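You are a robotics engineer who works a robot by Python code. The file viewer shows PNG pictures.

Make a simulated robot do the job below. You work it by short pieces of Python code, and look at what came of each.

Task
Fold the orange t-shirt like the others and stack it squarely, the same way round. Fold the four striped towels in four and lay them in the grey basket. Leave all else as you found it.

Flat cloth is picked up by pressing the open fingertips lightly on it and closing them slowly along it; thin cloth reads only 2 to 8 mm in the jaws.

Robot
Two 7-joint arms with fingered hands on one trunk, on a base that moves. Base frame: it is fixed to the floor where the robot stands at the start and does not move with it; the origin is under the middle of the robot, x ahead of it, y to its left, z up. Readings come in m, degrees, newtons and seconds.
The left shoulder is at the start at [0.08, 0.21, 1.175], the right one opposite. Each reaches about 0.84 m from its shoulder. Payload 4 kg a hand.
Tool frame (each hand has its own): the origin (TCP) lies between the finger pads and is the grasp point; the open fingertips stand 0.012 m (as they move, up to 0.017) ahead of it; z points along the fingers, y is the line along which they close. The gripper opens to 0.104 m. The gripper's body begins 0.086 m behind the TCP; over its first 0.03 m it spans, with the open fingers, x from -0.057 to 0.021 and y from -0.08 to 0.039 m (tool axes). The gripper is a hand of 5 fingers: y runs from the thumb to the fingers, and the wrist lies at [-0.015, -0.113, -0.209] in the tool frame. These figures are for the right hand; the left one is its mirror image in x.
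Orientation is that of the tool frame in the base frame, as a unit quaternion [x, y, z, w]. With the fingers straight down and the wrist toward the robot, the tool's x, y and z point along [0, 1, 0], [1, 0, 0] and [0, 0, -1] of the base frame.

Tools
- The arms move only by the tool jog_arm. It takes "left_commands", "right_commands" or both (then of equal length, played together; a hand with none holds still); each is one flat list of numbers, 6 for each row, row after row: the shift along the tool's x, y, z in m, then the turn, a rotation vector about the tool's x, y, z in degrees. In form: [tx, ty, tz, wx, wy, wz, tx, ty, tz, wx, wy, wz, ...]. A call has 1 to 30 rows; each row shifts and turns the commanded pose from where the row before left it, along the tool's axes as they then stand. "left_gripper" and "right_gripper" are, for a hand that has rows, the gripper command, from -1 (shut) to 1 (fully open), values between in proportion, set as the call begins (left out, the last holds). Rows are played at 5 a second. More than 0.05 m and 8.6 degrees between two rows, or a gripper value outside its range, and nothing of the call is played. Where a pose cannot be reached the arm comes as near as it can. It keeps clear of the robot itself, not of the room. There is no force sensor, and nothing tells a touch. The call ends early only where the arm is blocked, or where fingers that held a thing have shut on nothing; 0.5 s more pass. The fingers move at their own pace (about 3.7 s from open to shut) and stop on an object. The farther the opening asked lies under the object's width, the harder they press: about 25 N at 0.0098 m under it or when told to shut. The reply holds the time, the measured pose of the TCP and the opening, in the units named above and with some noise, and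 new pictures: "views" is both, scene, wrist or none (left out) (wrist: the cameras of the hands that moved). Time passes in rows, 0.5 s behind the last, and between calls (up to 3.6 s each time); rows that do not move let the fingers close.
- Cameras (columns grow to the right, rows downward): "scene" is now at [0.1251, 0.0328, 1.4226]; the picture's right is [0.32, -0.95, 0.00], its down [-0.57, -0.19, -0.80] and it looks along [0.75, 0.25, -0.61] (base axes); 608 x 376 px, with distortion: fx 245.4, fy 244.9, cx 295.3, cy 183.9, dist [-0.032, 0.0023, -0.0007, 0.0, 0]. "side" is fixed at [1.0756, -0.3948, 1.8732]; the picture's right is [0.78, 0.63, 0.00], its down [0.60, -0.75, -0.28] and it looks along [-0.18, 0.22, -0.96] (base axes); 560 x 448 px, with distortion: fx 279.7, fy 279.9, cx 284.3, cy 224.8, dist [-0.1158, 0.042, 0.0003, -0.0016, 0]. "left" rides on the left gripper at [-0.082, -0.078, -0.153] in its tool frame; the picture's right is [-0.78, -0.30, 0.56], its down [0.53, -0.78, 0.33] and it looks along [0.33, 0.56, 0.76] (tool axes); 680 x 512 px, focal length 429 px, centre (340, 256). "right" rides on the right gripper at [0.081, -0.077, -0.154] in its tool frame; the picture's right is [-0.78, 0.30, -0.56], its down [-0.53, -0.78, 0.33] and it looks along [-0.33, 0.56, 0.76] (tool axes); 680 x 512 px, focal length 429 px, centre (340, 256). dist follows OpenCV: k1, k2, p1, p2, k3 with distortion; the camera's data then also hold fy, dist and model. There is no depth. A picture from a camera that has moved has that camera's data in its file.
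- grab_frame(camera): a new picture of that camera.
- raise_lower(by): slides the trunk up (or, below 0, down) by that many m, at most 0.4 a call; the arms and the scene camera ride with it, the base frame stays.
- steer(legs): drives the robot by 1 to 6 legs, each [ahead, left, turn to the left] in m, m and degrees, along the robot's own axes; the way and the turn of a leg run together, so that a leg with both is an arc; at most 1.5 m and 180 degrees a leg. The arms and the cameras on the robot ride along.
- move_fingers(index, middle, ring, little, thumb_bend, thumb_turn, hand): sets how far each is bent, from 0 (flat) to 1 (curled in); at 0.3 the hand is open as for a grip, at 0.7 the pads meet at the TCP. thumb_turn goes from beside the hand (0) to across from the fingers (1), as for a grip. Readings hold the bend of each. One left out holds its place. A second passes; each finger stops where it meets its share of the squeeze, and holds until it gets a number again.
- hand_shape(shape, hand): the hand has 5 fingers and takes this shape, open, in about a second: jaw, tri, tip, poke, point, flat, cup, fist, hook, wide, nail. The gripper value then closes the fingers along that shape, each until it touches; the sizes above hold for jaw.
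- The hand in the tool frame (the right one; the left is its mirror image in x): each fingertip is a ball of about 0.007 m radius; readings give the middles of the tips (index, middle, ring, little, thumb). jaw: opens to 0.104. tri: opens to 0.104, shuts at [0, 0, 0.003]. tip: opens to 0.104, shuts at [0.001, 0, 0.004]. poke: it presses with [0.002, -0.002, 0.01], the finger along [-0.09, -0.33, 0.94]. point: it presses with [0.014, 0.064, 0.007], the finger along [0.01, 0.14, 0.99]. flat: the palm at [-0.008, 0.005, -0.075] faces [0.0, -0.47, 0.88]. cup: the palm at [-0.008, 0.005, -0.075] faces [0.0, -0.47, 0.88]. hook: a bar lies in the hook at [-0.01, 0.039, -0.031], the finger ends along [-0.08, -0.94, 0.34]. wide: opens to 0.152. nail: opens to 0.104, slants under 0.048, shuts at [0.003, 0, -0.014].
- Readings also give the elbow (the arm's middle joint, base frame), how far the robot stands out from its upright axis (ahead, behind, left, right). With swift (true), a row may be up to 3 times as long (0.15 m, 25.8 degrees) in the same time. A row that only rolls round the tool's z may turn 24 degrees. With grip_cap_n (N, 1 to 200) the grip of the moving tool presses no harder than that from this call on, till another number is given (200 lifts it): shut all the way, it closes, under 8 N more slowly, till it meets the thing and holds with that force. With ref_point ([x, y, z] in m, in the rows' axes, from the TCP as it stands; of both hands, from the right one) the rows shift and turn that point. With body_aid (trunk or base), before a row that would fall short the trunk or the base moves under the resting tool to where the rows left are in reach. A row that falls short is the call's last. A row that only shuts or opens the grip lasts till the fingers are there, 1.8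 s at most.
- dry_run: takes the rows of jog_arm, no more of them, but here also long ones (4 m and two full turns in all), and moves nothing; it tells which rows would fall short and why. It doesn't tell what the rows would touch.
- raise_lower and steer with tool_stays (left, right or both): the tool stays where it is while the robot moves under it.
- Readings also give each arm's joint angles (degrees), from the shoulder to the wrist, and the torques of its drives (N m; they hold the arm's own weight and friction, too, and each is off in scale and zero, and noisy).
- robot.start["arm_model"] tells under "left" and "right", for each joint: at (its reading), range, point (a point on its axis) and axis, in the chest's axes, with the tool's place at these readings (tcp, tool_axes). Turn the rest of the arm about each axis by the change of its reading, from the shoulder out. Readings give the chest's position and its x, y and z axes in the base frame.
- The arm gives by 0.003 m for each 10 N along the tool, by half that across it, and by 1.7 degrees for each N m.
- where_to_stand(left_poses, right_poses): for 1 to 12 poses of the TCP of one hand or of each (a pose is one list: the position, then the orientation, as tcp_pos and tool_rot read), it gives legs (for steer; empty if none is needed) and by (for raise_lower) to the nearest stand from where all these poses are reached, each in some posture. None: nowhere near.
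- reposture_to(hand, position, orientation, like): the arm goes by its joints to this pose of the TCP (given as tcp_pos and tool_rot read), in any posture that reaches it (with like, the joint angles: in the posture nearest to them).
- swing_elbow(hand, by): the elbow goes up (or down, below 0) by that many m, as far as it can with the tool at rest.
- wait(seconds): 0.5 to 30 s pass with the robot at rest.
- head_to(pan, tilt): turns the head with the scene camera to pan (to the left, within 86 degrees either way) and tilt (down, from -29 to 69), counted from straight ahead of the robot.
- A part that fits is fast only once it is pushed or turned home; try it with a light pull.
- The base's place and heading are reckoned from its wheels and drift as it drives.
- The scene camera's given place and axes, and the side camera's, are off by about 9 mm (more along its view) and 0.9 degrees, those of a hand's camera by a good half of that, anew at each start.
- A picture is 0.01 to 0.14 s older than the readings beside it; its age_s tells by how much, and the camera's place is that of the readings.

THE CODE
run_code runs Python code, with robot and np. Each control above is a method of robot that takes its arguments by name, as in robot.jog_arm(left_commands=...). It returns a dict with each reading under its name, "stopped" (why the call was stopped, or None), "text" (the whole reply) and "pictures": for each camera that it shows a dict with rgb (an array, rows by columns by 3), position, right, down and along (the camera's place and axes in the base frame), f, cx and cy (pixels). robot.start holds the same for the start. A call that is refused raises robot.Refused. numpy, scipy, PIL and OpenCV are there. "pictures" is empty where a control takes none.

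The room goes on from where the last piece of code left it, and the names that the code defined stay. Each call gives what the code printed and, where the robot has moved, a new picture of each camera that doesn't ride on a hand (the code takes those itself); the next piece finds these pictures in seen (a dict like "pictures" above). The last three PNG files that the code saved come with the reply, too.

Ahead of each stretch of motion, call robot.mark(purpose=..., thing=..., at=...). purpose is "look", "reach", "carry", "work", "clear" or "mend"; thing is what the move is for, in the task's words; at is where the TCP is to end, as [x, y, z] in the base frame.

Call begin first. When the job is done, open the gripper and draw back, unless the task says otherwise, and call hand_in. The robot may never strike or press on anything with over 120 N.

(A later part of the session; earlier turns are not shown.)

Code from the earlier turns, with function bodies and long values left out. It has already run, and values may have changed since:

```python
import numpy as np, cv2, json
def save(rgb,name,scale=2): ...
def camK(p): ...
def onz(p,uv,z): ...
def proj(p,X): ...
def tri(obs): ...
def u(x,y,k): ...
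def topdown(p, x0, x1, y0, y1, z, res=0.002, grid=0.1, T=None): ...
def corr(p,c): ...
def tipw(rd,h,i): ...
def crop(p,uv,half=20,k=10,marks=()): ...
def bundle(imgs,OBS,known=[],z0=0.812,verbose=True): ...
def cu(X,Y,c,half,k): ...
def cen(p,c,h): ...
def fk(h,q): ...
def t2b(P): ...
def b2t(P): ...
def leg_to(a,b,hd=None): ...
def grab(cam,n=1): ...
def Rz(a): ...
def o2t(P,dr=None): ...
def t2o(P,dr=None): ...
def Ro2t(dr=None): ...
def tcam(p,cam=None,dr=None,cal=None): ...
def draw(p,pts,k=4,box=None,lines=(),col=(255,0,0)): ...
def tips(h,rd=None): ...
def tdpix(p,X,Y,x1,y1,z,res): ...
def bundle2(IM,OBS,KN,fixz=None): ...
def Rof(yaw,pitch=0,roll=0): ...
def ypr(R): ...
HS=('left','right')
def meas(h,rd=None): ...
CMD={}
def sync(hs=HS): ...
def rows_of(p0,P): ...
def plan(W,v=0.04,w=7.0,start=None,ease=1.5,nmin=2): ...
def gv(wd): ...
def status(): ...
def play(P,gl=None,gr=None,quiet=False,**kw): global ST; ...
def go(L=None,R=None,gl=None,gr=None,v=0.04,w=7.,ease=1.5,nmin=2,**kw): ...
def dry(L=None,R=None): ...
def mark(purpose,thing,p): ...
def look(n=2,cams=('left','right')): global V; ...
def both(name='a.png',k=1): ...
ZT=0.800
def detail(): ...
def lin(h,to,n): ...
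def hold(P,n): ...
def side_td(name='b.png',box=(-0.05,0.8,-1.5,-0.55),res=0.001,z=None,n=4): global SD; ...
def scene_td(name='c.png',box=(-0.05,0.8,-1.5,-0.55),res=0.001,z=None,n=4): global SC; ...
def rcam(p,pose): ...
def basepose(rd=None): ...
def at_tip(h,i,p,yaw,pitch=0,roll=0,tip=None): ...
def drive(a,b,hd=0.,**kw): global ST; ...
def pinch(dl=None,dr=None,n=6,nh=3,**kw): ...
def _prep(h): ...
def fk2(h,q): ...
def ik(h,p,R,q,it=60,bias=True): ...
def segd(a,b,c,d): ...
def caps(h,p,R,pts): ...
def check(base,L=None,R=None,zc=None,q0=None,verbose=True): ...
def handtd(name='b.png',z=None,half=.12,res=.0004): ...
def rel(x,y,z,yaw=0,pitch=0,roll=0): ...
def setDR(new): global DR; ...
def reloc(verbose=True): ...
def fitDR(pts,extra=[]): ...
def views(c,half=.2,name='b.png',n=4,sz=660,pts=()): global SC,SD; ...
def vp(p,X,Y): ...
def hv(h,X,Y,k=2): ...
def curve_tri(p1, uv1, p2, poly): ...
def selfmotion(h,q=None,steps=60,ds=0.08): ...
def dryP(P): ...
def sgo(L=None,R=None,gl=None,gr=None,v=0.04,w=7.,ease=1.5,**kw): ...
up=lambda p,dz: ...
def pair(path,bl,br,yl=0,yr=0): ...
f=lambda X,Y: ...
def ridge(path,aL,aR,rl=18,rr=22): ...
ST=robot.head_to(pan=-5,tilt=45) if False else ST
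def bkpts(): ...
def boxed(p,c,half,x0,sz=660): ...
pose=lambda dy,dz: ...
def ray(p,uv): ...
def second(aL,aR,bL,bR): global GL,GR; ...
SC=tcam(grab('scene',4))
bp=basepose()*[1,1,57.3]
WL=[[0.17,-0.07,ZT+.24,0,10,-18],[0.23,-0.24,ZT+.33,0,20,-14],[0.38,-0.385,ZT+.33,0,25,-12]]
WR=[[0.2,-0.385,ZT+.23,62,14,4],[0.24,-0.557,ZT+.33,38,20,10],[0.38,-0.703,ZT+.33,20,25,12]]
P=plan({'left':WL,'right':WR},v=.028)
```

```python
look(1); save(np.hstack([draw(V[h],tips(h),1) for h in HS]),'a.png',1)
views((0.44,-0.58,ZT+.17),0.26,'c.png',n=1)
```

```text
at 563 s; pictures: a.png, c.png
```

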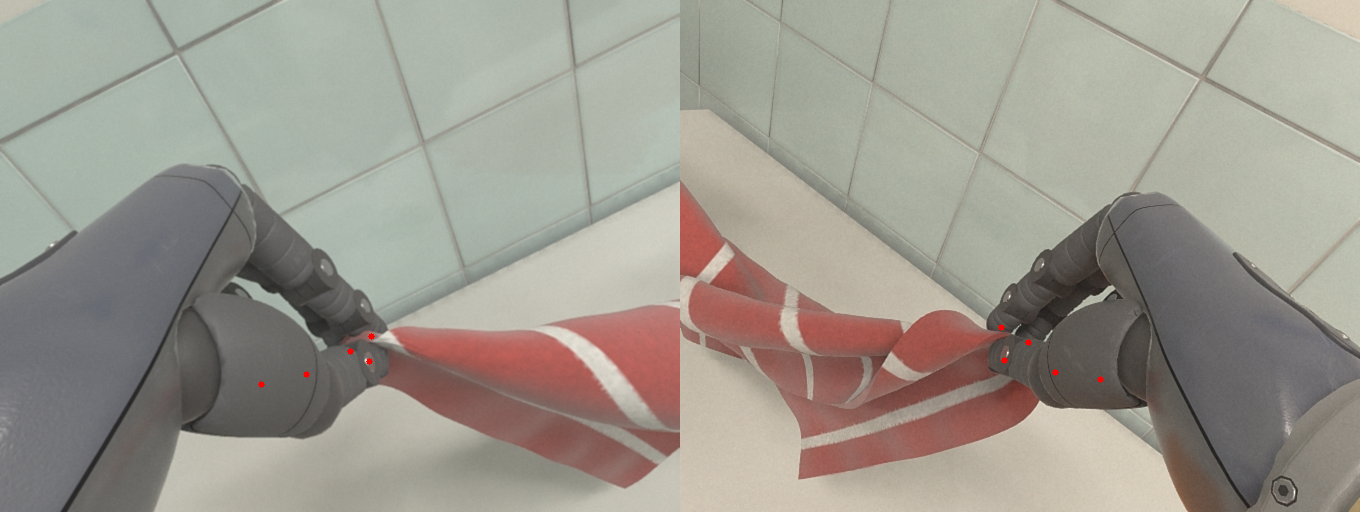

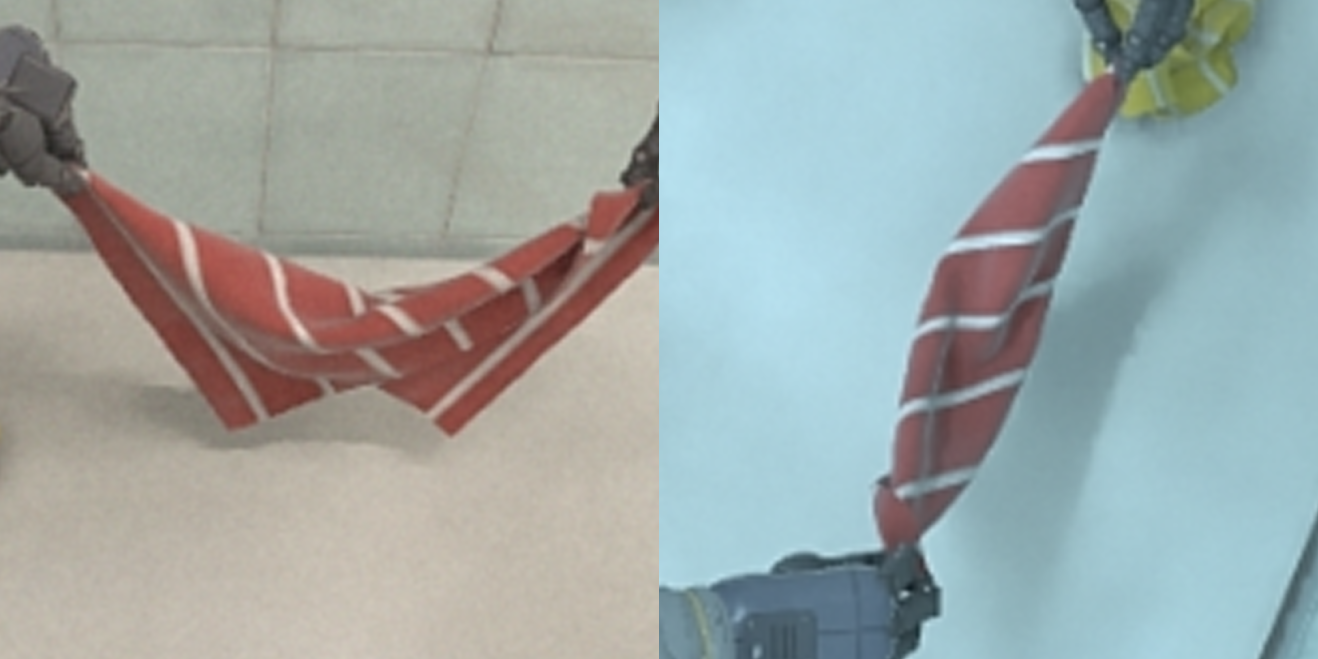

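```python
A_,e=tri([vp(SC,227,431),hv('left',625,487,1)]); R_,e2=tri([vp(SC,452,436),hv('right',119,478,1)]); print(A_,e,R_,e2)
zt=.30-(A_[2]-ZT); print(zt)
path=[(0.445,zt+.012),(0.375,zt-.015),(0.30,zt-.06),(0.24,zt-.11),(0.17,.07)]
WL=[[a,-0.39,ZT+z,-5,p,-16] for (a,z),p in zip(path,(25,25,22,18,10))]
WR=[[a,-0.772,ZT+z,20,p,r] for (a,z),p,r in zip(path,(25,25,22,18,10),(18,18,18,17,16))]
q=check(bp,L=WL,R=WR)
sgo(L=WL,R=WR,v=[.012,.016,.022,.024,.024])
side_td('b.png',box=(0.08,0.55,-0.87,-0.29),res=0.0006)
```

```text
[ 0.4513 -0.505   0.8539] [0.0019, 0.0019] [ 0.4308 -0.687   0.8747] [0.0033, 0.0033]
0.24610173589006185
0 l err 0.000 lim j6  59 d 0.46 elbz 1.03 body 0.38 | r err 0.000 lim j6  41 d 0.54 elbz 1.08 body 0.46 | gap 0.300
1 l err 0.000 lim j6  54 d 0.39 elbz 0.98 body 0.32 | r err 0.000 lim j6  39 d 0.48 elbz 1.02 body 0.40 | gap 0.300
2 l err 0.000 lim j4  42 d 0.33 elbz 0.94 body 0.26 | r err 0.000 lim j6  35 d 0.43 elbz 0.98 body 0.34 | gap 0.300
3 l err 0.000 lim j4  35 d 0.30 elbz 0.93 body 0.23 | r err 0.000 lim j6  30 d 0.40 elbz 0.95 body 0.31 | gap 0.300
4 l err 0.000 lim j4  33 d 0.29 elbz 0.94 body 0.22 | r err 0.000 lim j6  23 d 0.38 elbz 0.94 body 0.29 | gap 0.277
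L [ 0.1687 -0.3909  0.8699] [ -4.9   9.7 -16.1] err [-1.3 -0.9 -0.1] w 0.0 q [60.3, -21.3, -59.5, 115.2, 6.0, -60.1, -11.4] elb z 0.958
R [ 0.1696 -0.7717  0.8695] [20.   9.7 16.1] err [-0.4  0.3 -0.5] w 0.0 q [22.5, 13.1, 22.4, 95.2, 44.0, -96.2, -51.6] elb z 0.937
t 567.4 chest [-0.2618 -0.462   1.2334] stopped None
at 567 s; pictures: scene, side, b.png
```

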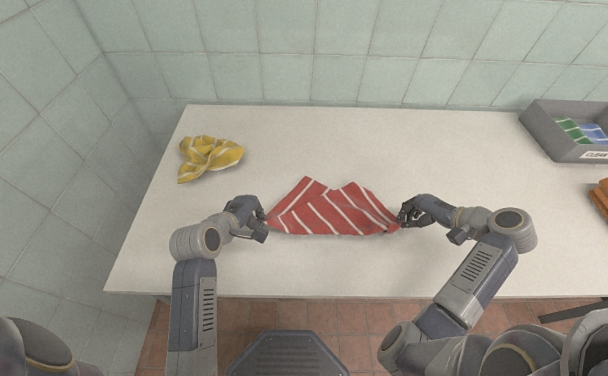

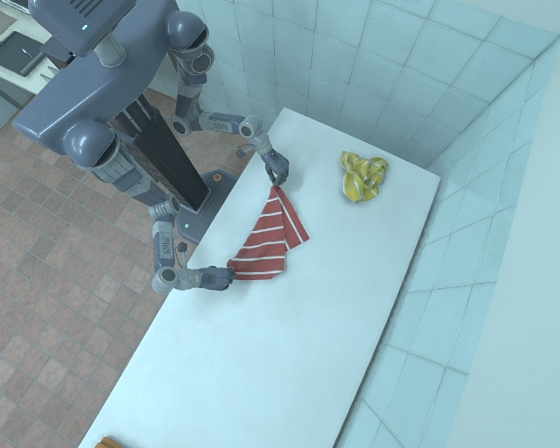

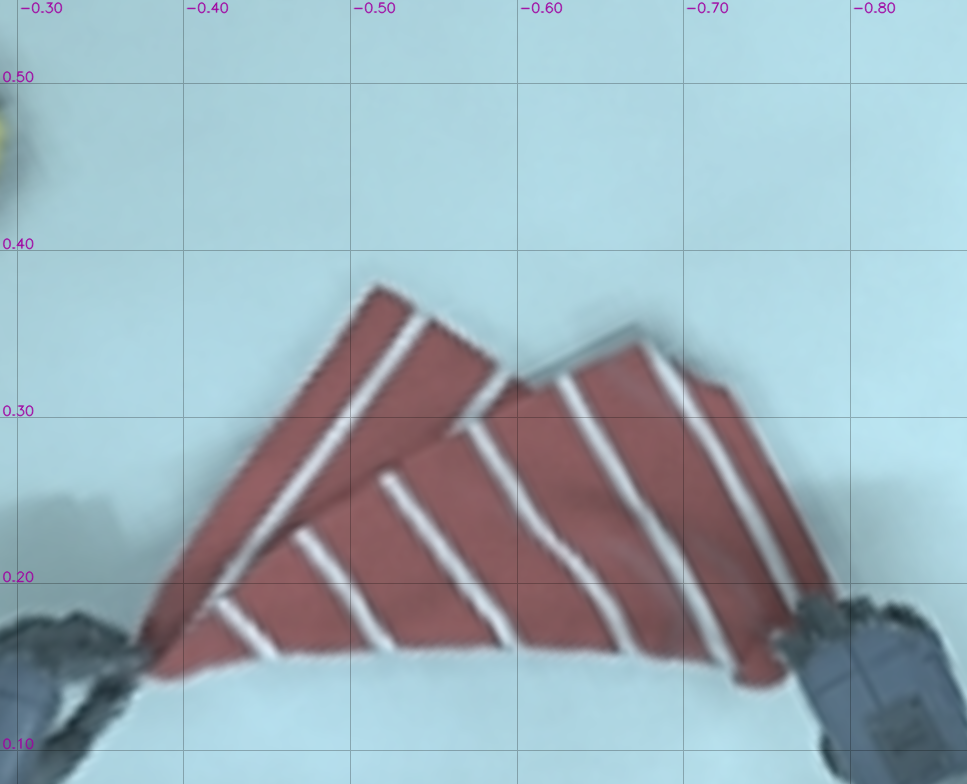

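```python
GR=[0.3355,-0.538,ZT+.0115,56,1.6,0]
mark('reach','red towel corner',GR)
sgo(R=[[0.167,-0.785,ZT+.068,20,6,14],[0.167,-0.795,ZT+.08,20,4,12]],gr=.052,v=.003,quiet=True)
W=[[0.21,-0.76,ZT+.12,30,3,6],[0.315,-0.57,ZT+.08,52,2,0],up(GR,.03)]
q=check(bp,R=W,L=[CMD['left']]*3)
sgo(R=W,v=.035)
look(2); handtd('b.png',half=.08,res=.00025,z=ZT+.004)
```

```text
0 l err 0.000 lim j4  33 d 0.29 elbz 0.94 body 0.22 | r err 0.000 lim j6  21 d 0.37 elbz 0.96 body 0.30 | gap 0.288
1 l err 0.000 lim j4  33 d 0.29 elbz 0.94 body 0.22 | r err 0.000 lim j6  42 d 0.46 elbz 0.99 body 0.39 | gap 0.163
2 l err 0.000 lim j4  33 d 0.29 elbz 0.94 body 0.22 | r err 0.000 lim j6  47 d 0.50 elbz 1.00 body 0.44 | gap 0.147
L [ 0.1688 -0.3909  0.8698] [ -4.9   9.7 -16.1] err [-1.2 -0.9 -0.2] w 0.0 q [60.3, -21.3, -59.6, 115.4, 5.9, -60.3, -11.2] elb z 0.957
R [ 0.3353 -0.5379  0.8417] [56.   1.5 -0.3] err [-0.2  0.1  0.2] w 0.0522 q [-5.0, 38.4, 2.1, 60.2, 29.5, -75.1, -55.2] elb z 0.985
t 573.0 chest [-0.2613 -0.4613  1.2325] stopped None
at 573 s; pictures: scene, side, b.png
```

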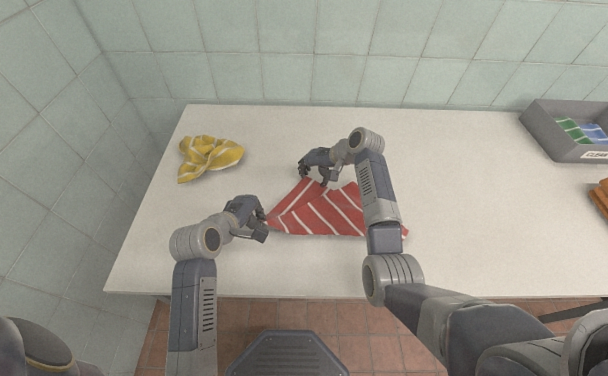

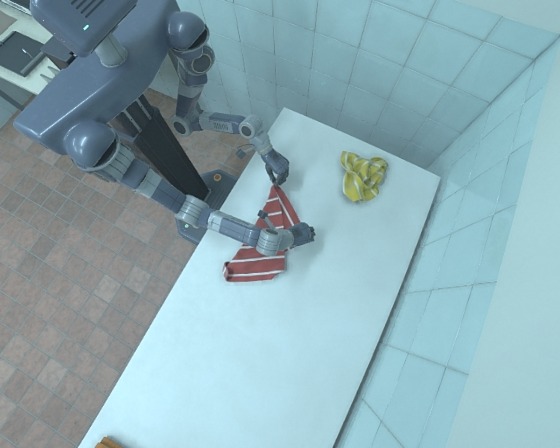

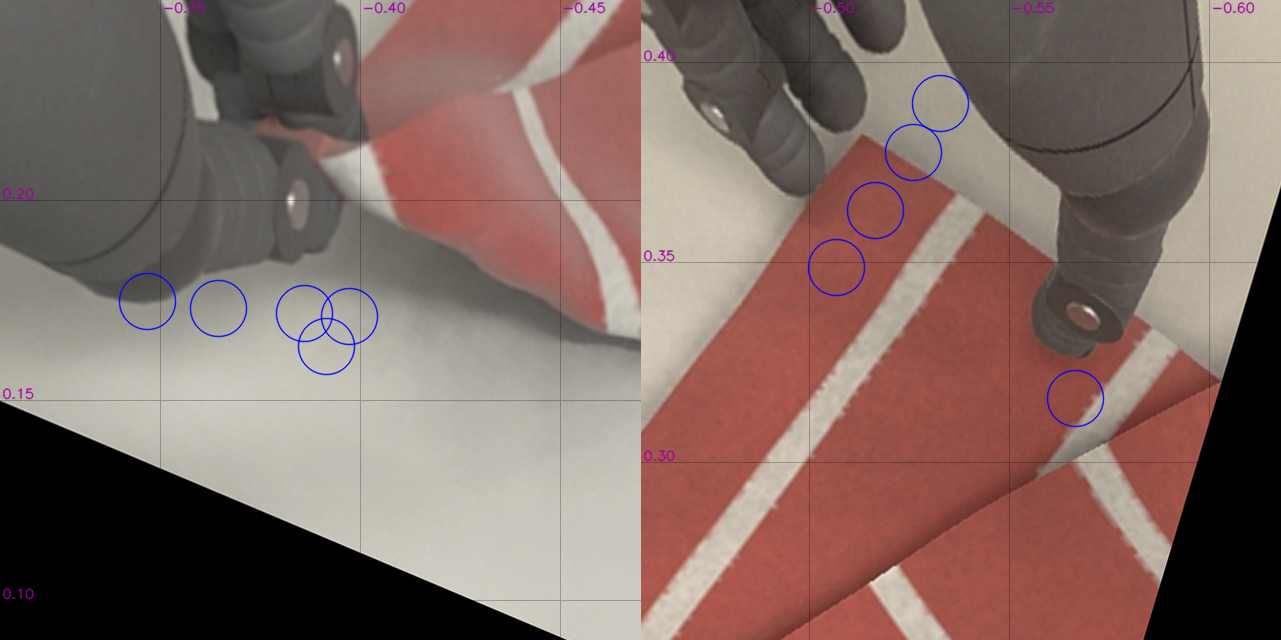

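```python
sgo(R=[GR],v=.012,quiet=True)
pinch(None,0,n=8,nh=2,quiet=True)
sgo(R=[[0.325,-0.548,ZT+.07,50,6,0]],v=.02)
look(2); save(draw(V['right'],tips('right'),1.5),'a.png',1)
```

```text
L [ 0.169  -0.3908  0.8698] [ -4.9   9.7 -16.1] err [-1.  -0.8 -0.2] w 0.0 q [60.4, -21.2, -59.7, 115.3, 5.9, -60.3, -11.2] elb z 0.957
R [ 0.3249 -0.5482  0.8704] [50.1  5.9 -0. ] err [-0.1 -0.2  0.4] w 0.0 q [-4.3, 33.5, 3.9, 71.5, 30.2, -76.4, -49.6] elb z 0.972
t 580.4 chest [-0.2613 -0.4613  1.2325] stopped None
at 581 s; pictures: scene, side, a.png
```

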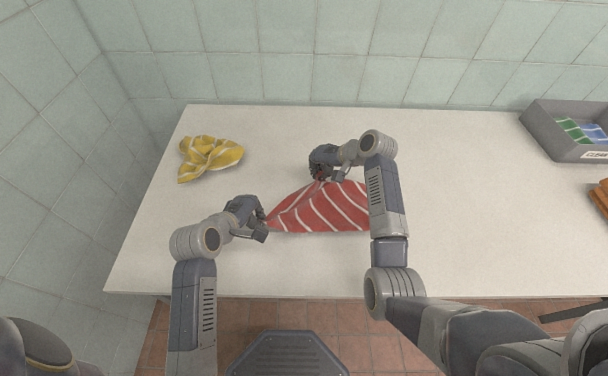

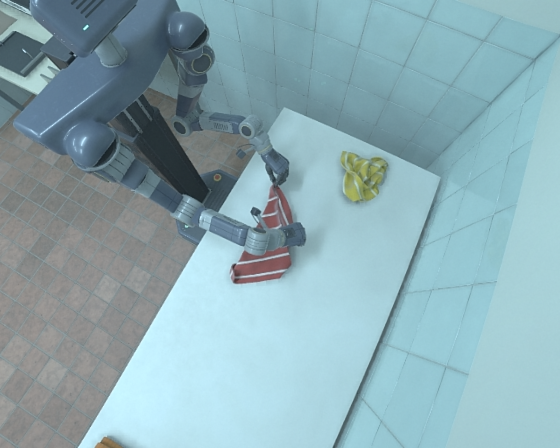

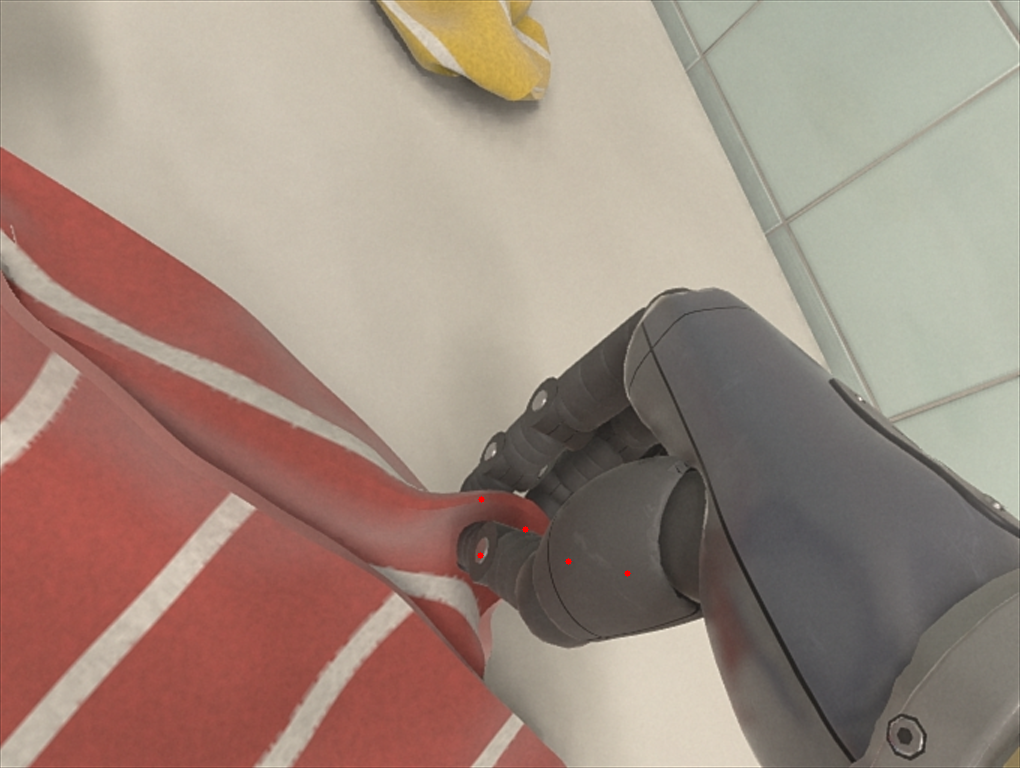

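```python
WL=[[0.23,-0.41,ZT+.2,-3,16,-14],[0.34,-0.44,ZT+.35,0,25,-12],[0.47,-0.45,ZT+.425,0,30,-10]]
WR=[[0.32,-0.612,ZT+.2,30,15,4],[0.36,-0.663,ZT+.35,10,25,8],[0.47,-0.675,ZT+.425,0,30,10]]
P=plan({'left':WL,'right':WR},v=.025); print(np.linalg.norm(P['left'][:,:3]-P['right'][:,:3],axis=1).round(3))
mark('carry','red towel',WL[-1])
assert dryP(P); play(P)
```

```text
[0.221 0.221 0.221 0.221 0.221 0.221 0.221 0.221 0.222 0.222 0.223 0.224 0.224 0.224 0.224 0.224 0.225 0.225 0.225 0.225 0.225]
L [ 0.4697 -0.4509  1.2248] [  0.2  30.1 -10. ] err [-0.3 -0.9 -0.2] w 0.0 q [2.7, 78.2, -39.5, 65.2, 15.6, -67.7, 39.4] elb z 1.156
R [ 0.4699 -0.6744  1.2248] [ 0.1 30.1 10. ] err [-0.1  0.6 -0.2] w 0.0 q [0.3, 69.3, 10.3, 70.4, 8.5, -73.7, -7.1] elb z 1.108
t 585.8 chest [-0.2592 -0.4616  1.2327] stopped None
at 586 s; pictures: scene, side
```

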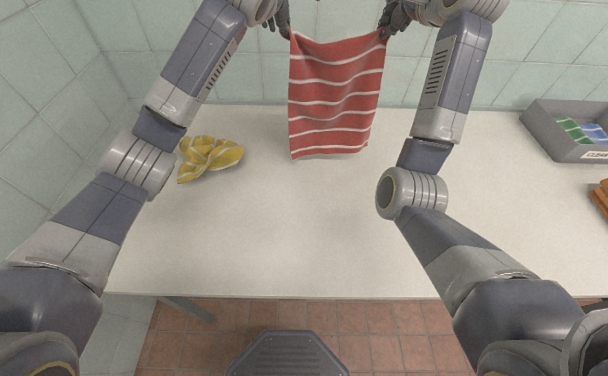

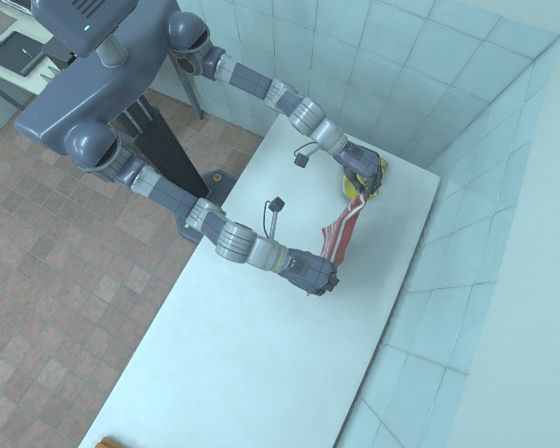

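```python
look(1); save(np.hstack([draw(V[h],tips(h),1) for h in HS]),'a.png',1)
views((0.47,-0.56,ZT+.2),0.28,'c.png',n=1)
```

```text
at 590 s; pictures: a.png, c.png
```

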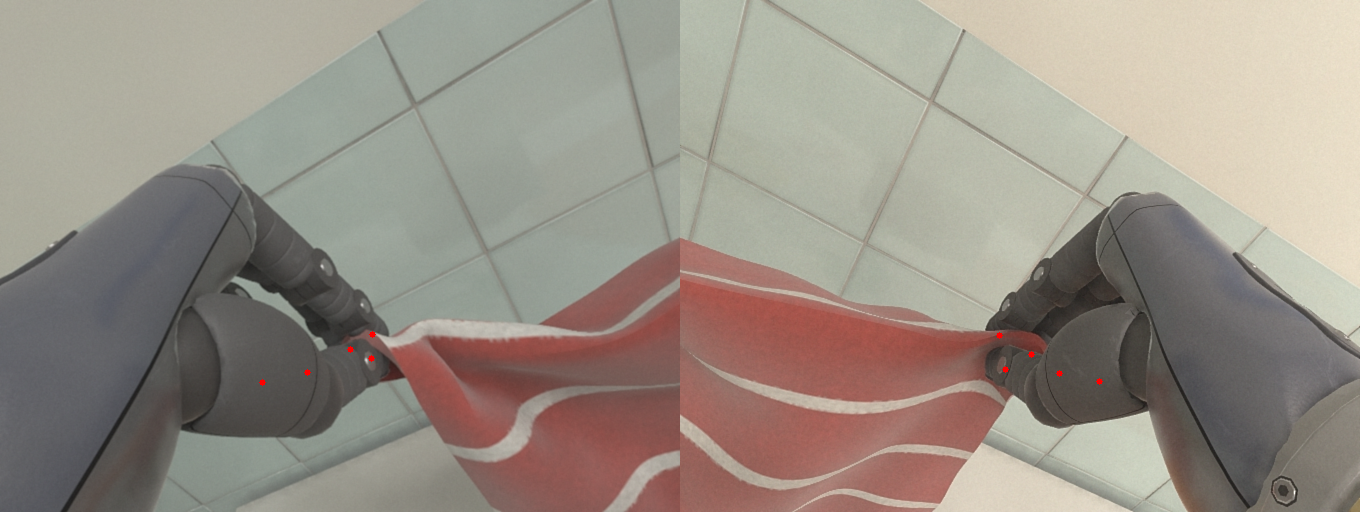

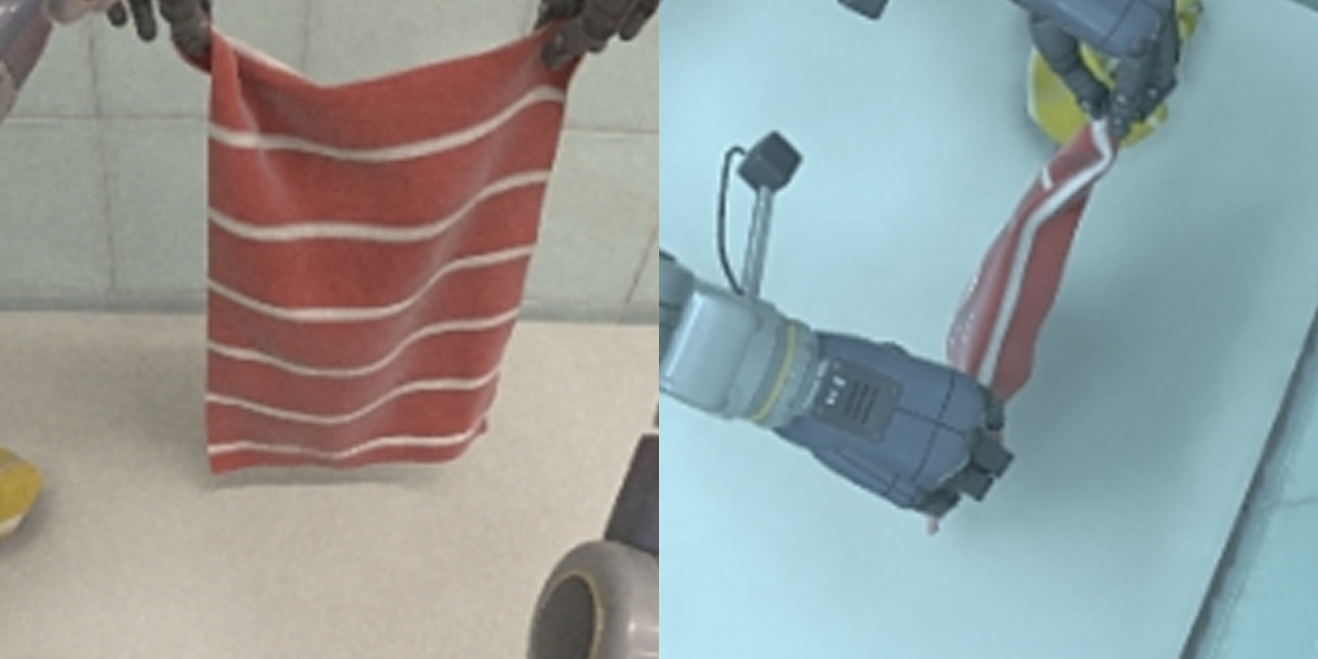

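```python
path=[(0.48,.41,30),(0.405,.38,30),(0.325,.325,27),(0.235,.24,20),(0.145,.14,10),(0.06,.04,-4)]
WL=[[a,-0.444,ZT+z,0,p,-10] for a,z,p in path]; WR=[[a,-0.681,ZT+z,0,p,10] for a,z,p in path]
q=check(bp,L=WL,R=WR)
mark('work','red towel',WL[-1])
sgo(L=WL,R=WR,v=[.008,.018,.026,.03,.03,.026])
side_td('b.png',box=(0.0,0.52,-0.80,-0.32),res=0.0006)
```

```text
0 l err 0.000 lim j6  50 d 0.49 elbz 1.12 body 0.39 | r err 0.000 lim j6  46 d 0.48 elbz 1.10 body 0.40 | gap 0.081
1 l err 0.000 lim j6  40 d 0.42 elbz 1.05 body 0.31 | r err 0.000 lim j6  39 d 0.40 elbz 1.05 body 0.32 | gap 0.081
2 l err 0.000 lim j6  34 d 0.35 elbz 1.00 body 0.24 | r err 0.000 lim j6  34 d 0.32 elbz 1.00 body 0.25 | gap 0.081
3 l err 0.000 lim j4  31 d 0.28 elbz 0.95 body 0.18 | r err 0.000 lim j4  25 d 0.26 elbz 0.94 body 0.18 | gap 0.081
4 l err 0.000 lim j4  25 d 0.26 elbz 0.93 body 0.15 | r err 0.000 lim j4  18 d 0.22 elbz 0.94 body 0.15 | gap 0.081
5 l err 0.000 lim j4  28 d 0.27 elbz 0.95 body 0.16 | r err 0.000 lim j4  22 d 0.24 elbz 0.96 body 0.17 | gap 0.081
L [ 0.0586 -0.4453  0.8397] [ 0.2 -4.1 -9.9] err [-1.4 -1.3 -0.3] w 0.0 q [28.3, -26.1, -55.4, 118.8, -25.3, -68.2, 23.9] elb z 0.969
R [ 0.0597 -0.6803  0.8394] [ 0.2 -3.7 10.1] err [-0.3  0.7 -0.6] w 0.0 q [0.4, -23.2, 15.8, 125.2, 22.8, -72.1, -11.3] elb z 0.965
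t 596.1 chest [-0.263  -0.4616  1.2331] stopped None
at 596 s; pictures: scene, side, b.png
```

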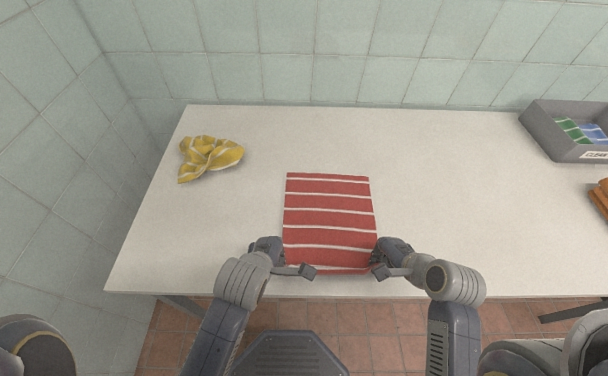

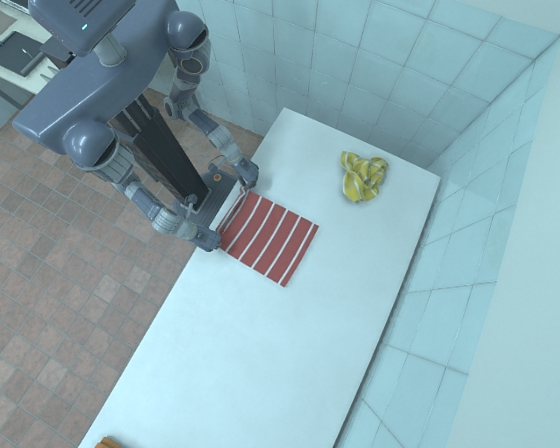

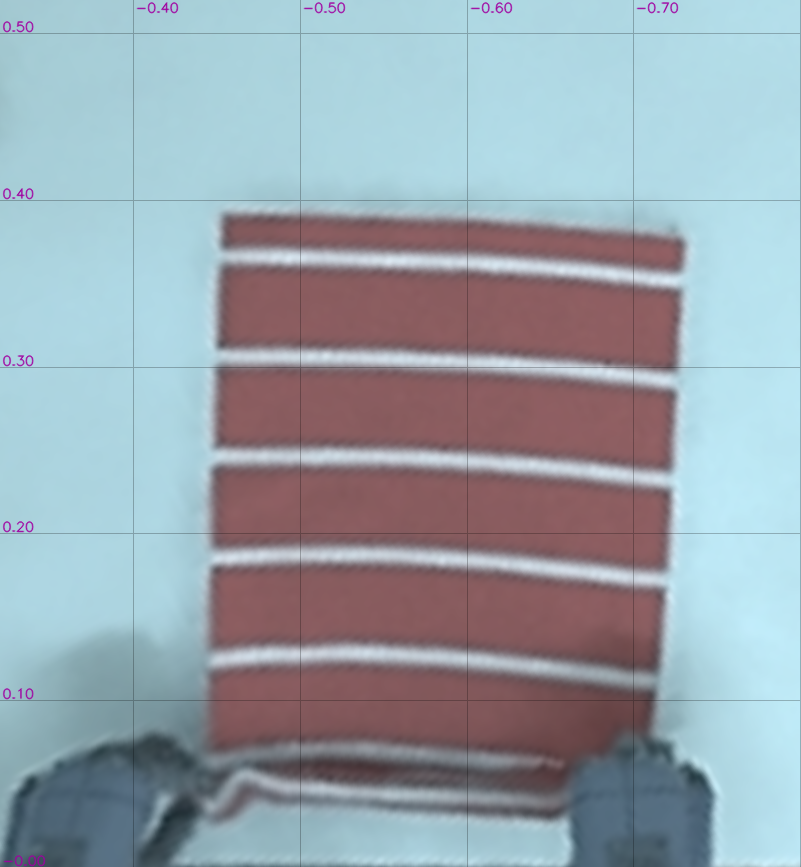

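```python
GL=[0.184,-0.476,ZT+.0115,1,1.6,0]; GR=[0.172,-0.691,ZT+.012,-4,1.6,0]
mark('clear','red towel',[0.05,-0.44,ZT+.06])
sgo(L=[[0.045,-0.44,ZT+.042,0,-7,-10],[0.044,-0.437,ZT+.06,0,-7,-9]],R=[[0.045,-0.686,ZT+.042,0,-7,10],[0.044,-0.69,ZT+.06,0,-7,9]],gl=.052,gr=.052,v=.0035,quiet=True)
mark('reach','red towel middle stripe',GL)
sgo(L=[[0.10,-0.455,ZT+.085,0,-3,-4],up(GL,.03)],R=[[0.095,-0.69,ZT+.085,-2,-3,4],up(GR,.03)],v=.03)
look(2); handtd('b.png',half=.08,res=.00025,z=ZT+.004)
```

```text
L [ 0.184  -0.4777  0.8416] [1.1 1.5 0. ] err [-0.  -1.7  0.1] w 0.0515 q [85.8, -26.6, -108.7, 95.5, -39.2, -67.0, 21.4] elb z 0.962
R [ 0.1714 -0.6907  0.8415] [-4.2  1.5  0.1] err [-0.6  0.3 -0.5] w 0.0522 q [-6.0, -4.3, 11.0, 112.4, 1.7, -69.6, -1.1] elb z 0.936
t 601.0 chest [-0.2621 -0.4619  1.2333] stopped None
at 601 s; pictures: scene, side, b.png
```

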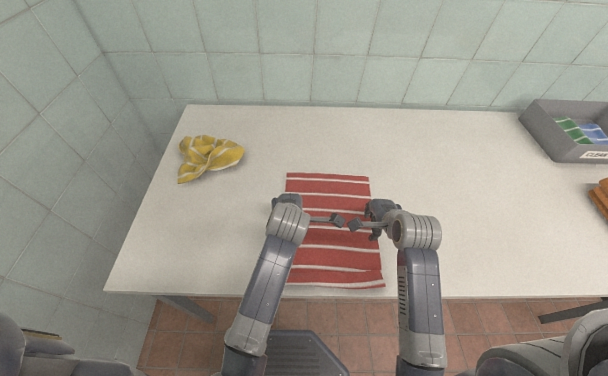

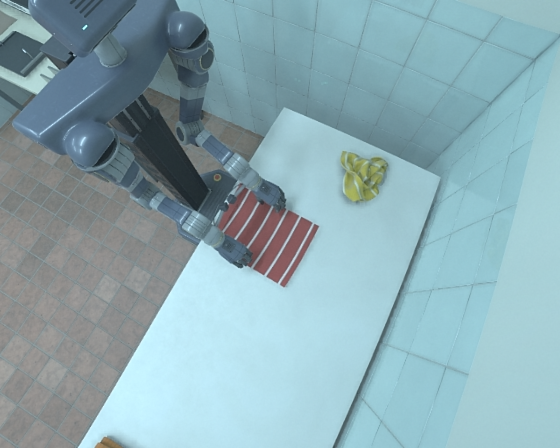

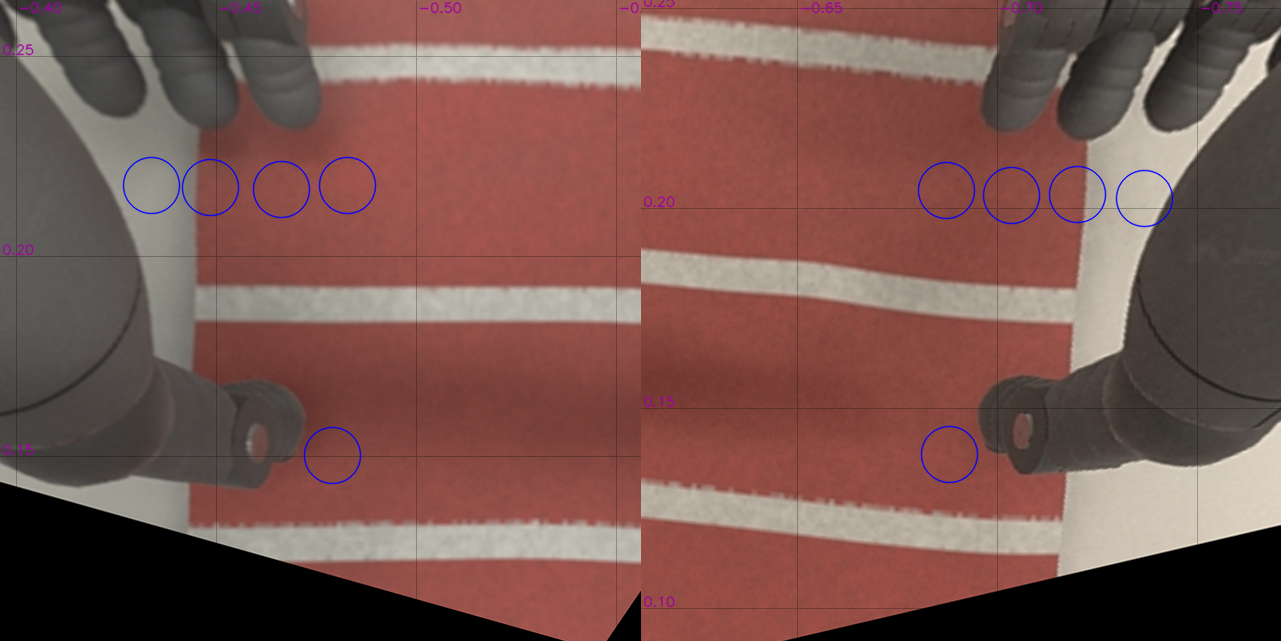

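```python
GL=[0.185,-0.474,ZT+.0115,1,1.6,0]; GR=[0.1745,-0.691,ZT+.012,-4,1.6,0]
sgo(L=[GL],R=[GR],v=.012,quiet=True)
mark('work','red towel first fold',up(GL,.23))
pinch(0,0,n=8,nh=2,quiet=True)
sgo(L=[up(GL,.05)],R=[up(GR,.05)],v=.018)
look(2); save(np.hstack([draw(V['left'],tips('left'),2,(280,200,620,480)),draw(V['right'],tips('right'),2,(60,200,400,480))]),'a.png',1)
```

```text
L [ 0.1844 -0.4754  0.8612] [ 1.1  1.5 -0.1] err [-0.6 -1.4 -0.3] w 0.0 q [87.3, -27.9, -110.5, 98.1, -39.5, -70.0, 19.1] elb z 0.965
R [ 0.1742 -0.6904  0.8616] [-4.2  1.5  0.1] err [-0.3  0.6 -0.4] w 0.0 q [-5.7, -1.8, 11.0, 114.6, 1.4, -74.2, -1.3] elb z 0.934
t 609.2 chest [-0.2619 -0.462   1.2331] stopped None
at 609 s; pictures: scene, side, a.png
```

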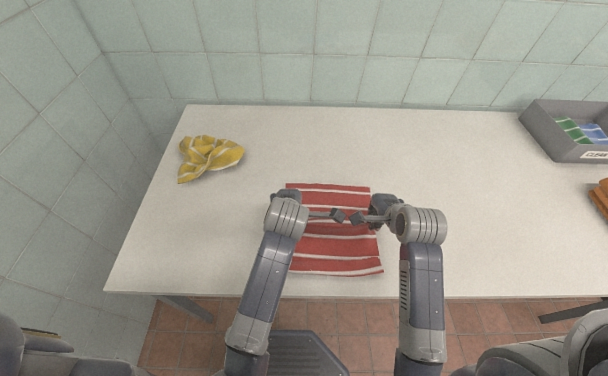

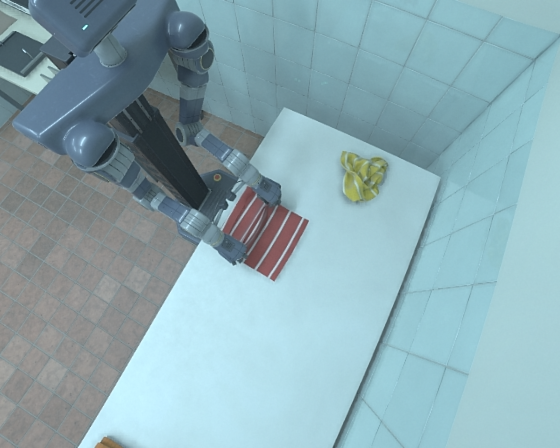

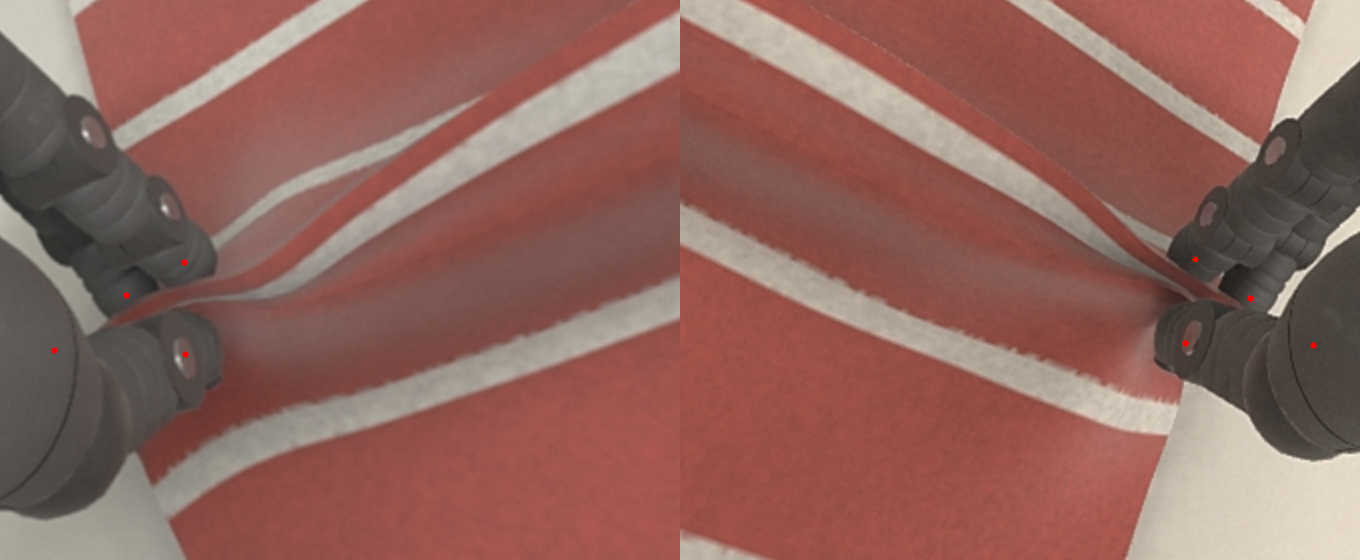

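```python
WL=[[0.19,-0.47,ZT+.14,1,10,0],[0.24,-0.445,ZT+.228,0,18,0],[0.39,-0.40,ZT+.24,0,20,0]]
WR=[[0.183,-0.687,ZT+.14,-3,10,0],[0.238,-0.662,ZT+.228,-1,18,0],[0.39,-0.617,ZT+.24,0,20,0]]
sgo(L=WL,R=WR,v=[.025,.022,.018])
```

```text
['left hand would fall short: row 15, 16, 17, 18, 19 (row 15: joint 1, 2 at its end (1 is at the shoulder); short by 0.01 m and 0.0 degrees; another posture of the arm reaches the last pose; with body_aid the robot looks for a place from which the rows are in reach)']
Traceback (most recent call last):
  File "code170", line 3, in <module>
    sgo(L=WL,R=WR,v=[.025,.022,.018])
    ~~~^^^^^^^^^^^^^^^^^^^^^^^^^^^^^^
  File "code65", line 9, in sgo
    assert dryP(P),'not in reach'
           ~~~~^^^
AssertionError: not in reach
at 609 s; pictures: scene, side
```

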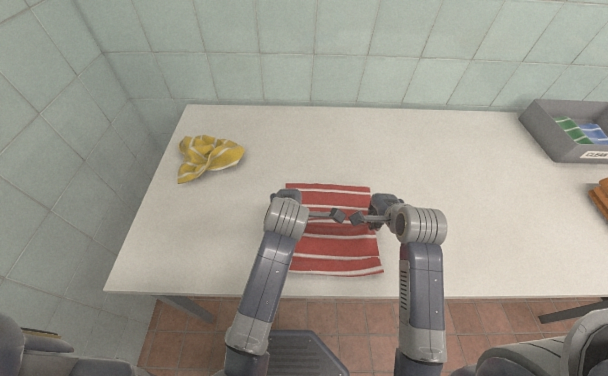

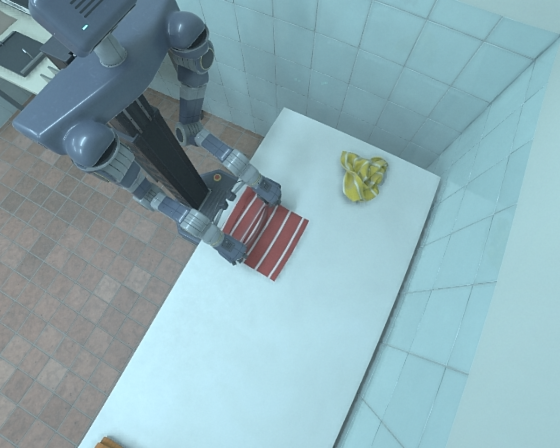

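```python
look(1); save(np.hstack([draw(V[h],tips(h),1) for h in HS]),'a.png',1)
views((0.39,-0.51,ZT+.1),0.19,'c.png',n=1)
```

```text
at 609 s; pictures: a.png, c.png
```

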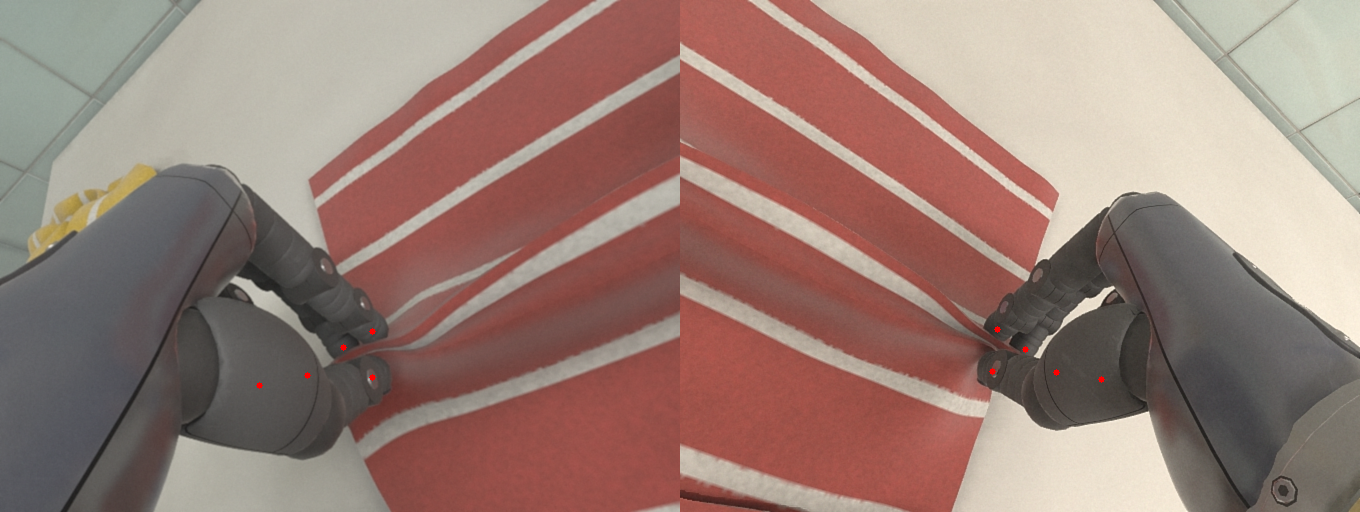

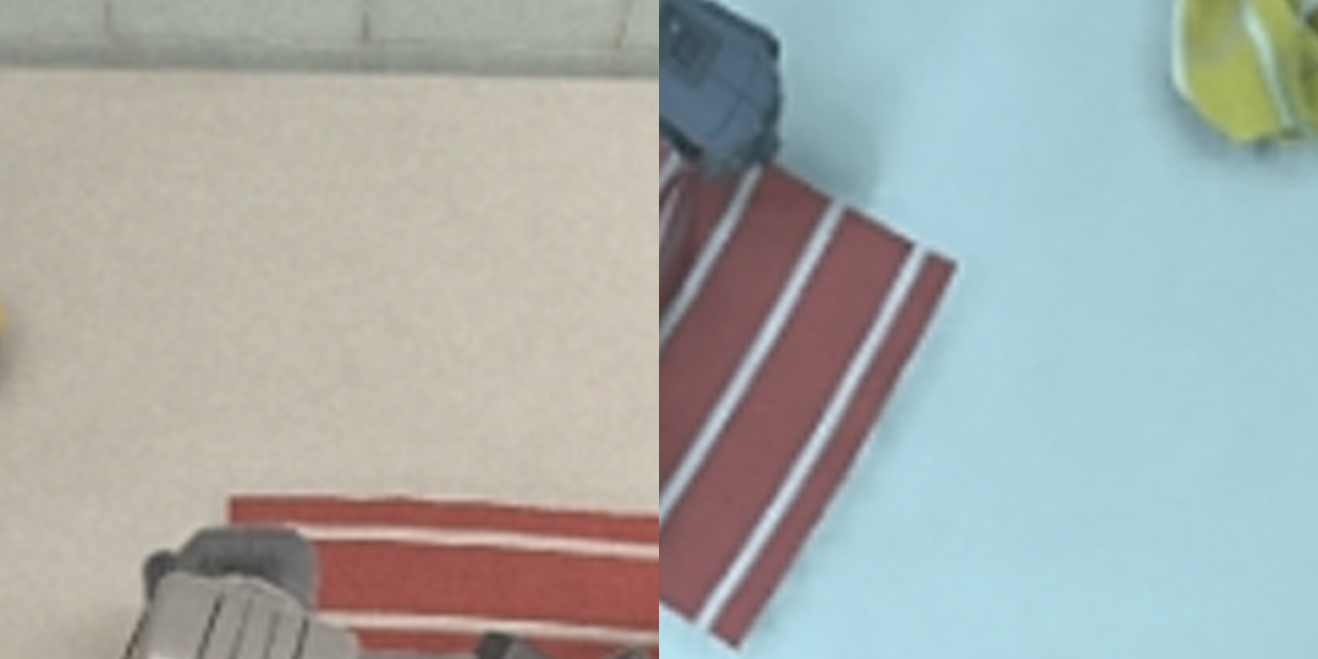

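```python
selfmotion('left')
print(ST['left_elbow'] if 'left_elbow' in ST else None)
```

```text
[0.394, -0.112, 0.965]
at 609 s; pictures: none, as the robot has not moved
```

```python
o=selfmotion('left')
for tr in o:
    print('dir',len(tr))
    for q,e in tr[::3]+tr[-1:]: print(q,e)
```

```text
dir 8
[  89.  -26. -114.   98.  -38.  -71.   21.] [ 0.06  0.08 -0.27]
[  95.  -22. -123.   98.  -35.  -74.   25.] [ 0.07  0.11 -0.28]
[ 102.  -19. -134.   98.  -33.  -76.   28.] [ 0.08  0.13 -0.29]
[ 105.  -18. -137.   98.  -32.  -77.   29.] [ 0.08  0.13 -0.29]
dir 15
[  86.  -30. -107.   98.  -41.  -69.   17.] [ 0.05  0.07 -0.26]
[ 83. -37. -99.  98. -44. -64.  12.] [ 0.04  0.04 -0.24]
[ 82. -44. -92.  98. -48. -59.   6.] [ 0.03  0.01 -0.22]
[ 82. -52. -85.  98. -51. -53.  -0.] [ 0.03 -0.02 -0.18]
[ 84. -60. -79.  98. -54. -46.  -6.] [ 0.03 -0.05 -0.15]
[ 85. -65. -75.  98. -56. -42. -11.] [ 0.03 -0.06 -0.12]
at 609 s; pictures: none, as the robot has not moved
```

```python
for bl,aa in ((-0.474,0.30),(-0.45,0.30),(-0.474,0.315)):
    br=bl-0.217
    path=[(0.19,.14,10),(0.23,.228,18),(aa,.235,20),(aa+.003,.217,20),(aa-.06,.193,20),(aa-.12,.152,17),(aa-.18,.09,12),(aa-.245,.03,3)]
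    W=pair(path,bl,br); P=plan({'left':W['L'],'right':W['R']},v=.04)
    print(bl,aa,len(P['left']),dryP(P))
```

```text
-0.474 0.3 16 True
-0.45 0.3 17 True
-0.474 0.315 17 True
at 609 s; pictures: scene, side
```

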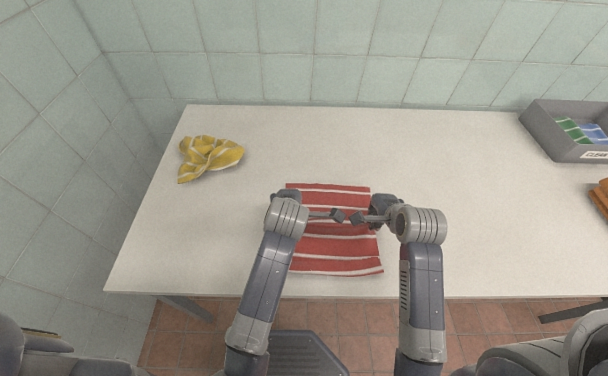

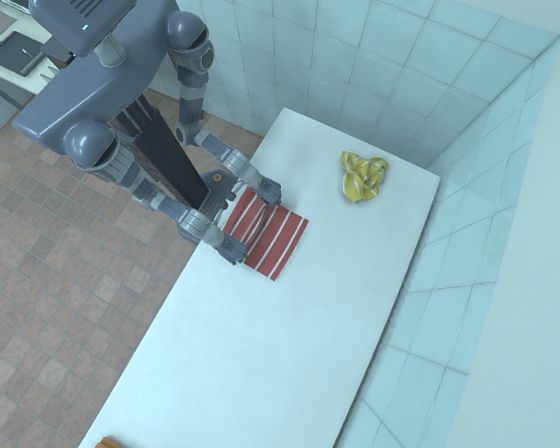

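```python
WL=[[0.19,-0.47,ZT+.14,1,10,0],[0.225,-0.455,ZT+.228,0,18,0],[0.30,-0.45,ZT+.238,0,20,0]]
WR=[[0.183,-0.687,ZT+.14,-3,10,0],[0.223,-0.672,ZT+.228,-1,18,0],[0.30,-0.667,ZT+.238,0,20,0]]
sgo(L=WL,R=WR,v=[.025,.022,.015])
```

```text
L [ 0.2999 -0.4514  1.0378] [ 0.2 19.9  0.1] err [-0.1 -1.4 -0.2] w 0.0 q [105.3, -54.4, -116.1, 99.9, -47.9, -60.3, -7.6] elb z 1.051
R [ 0.3001 -0.6666  1.0366] [-0.4 19.9  0.1] err [ 0.1  0.4 -1.4] w 0.0 q [-5.9, 27.8, 8.4, 111.0, -0.8, -81.5, -4.1] elb z 0.958
t 612.6 chest [-0.261  -0.4621  1.2327] stopped None
at 613 s; pictures: scene, side
```

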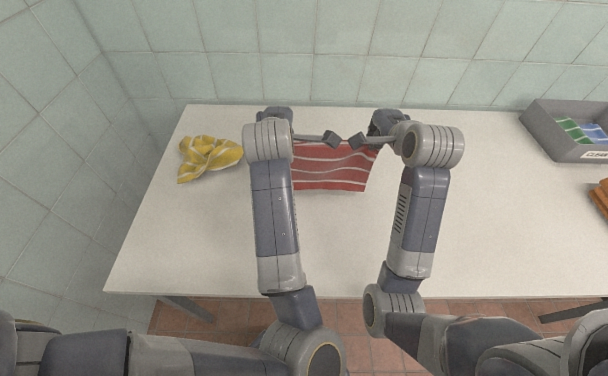

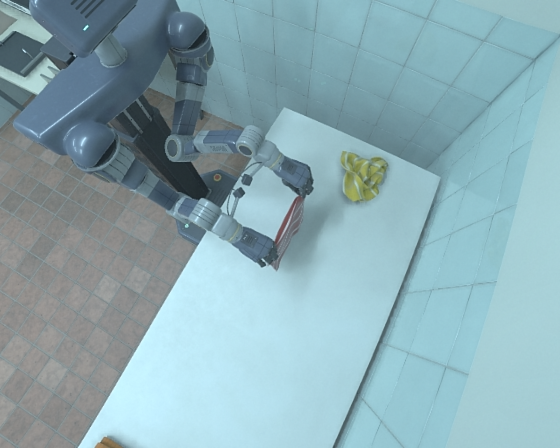

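```python
look(1); save(np.hstack([draw(V[h],tips(h),1) for h in HS]),'a.png',1)
views((0.30,-0.56,ZT+.1),0.19,'c.png',n=1)
```

```text
at 617 s; pictures: a.png, c.png
```

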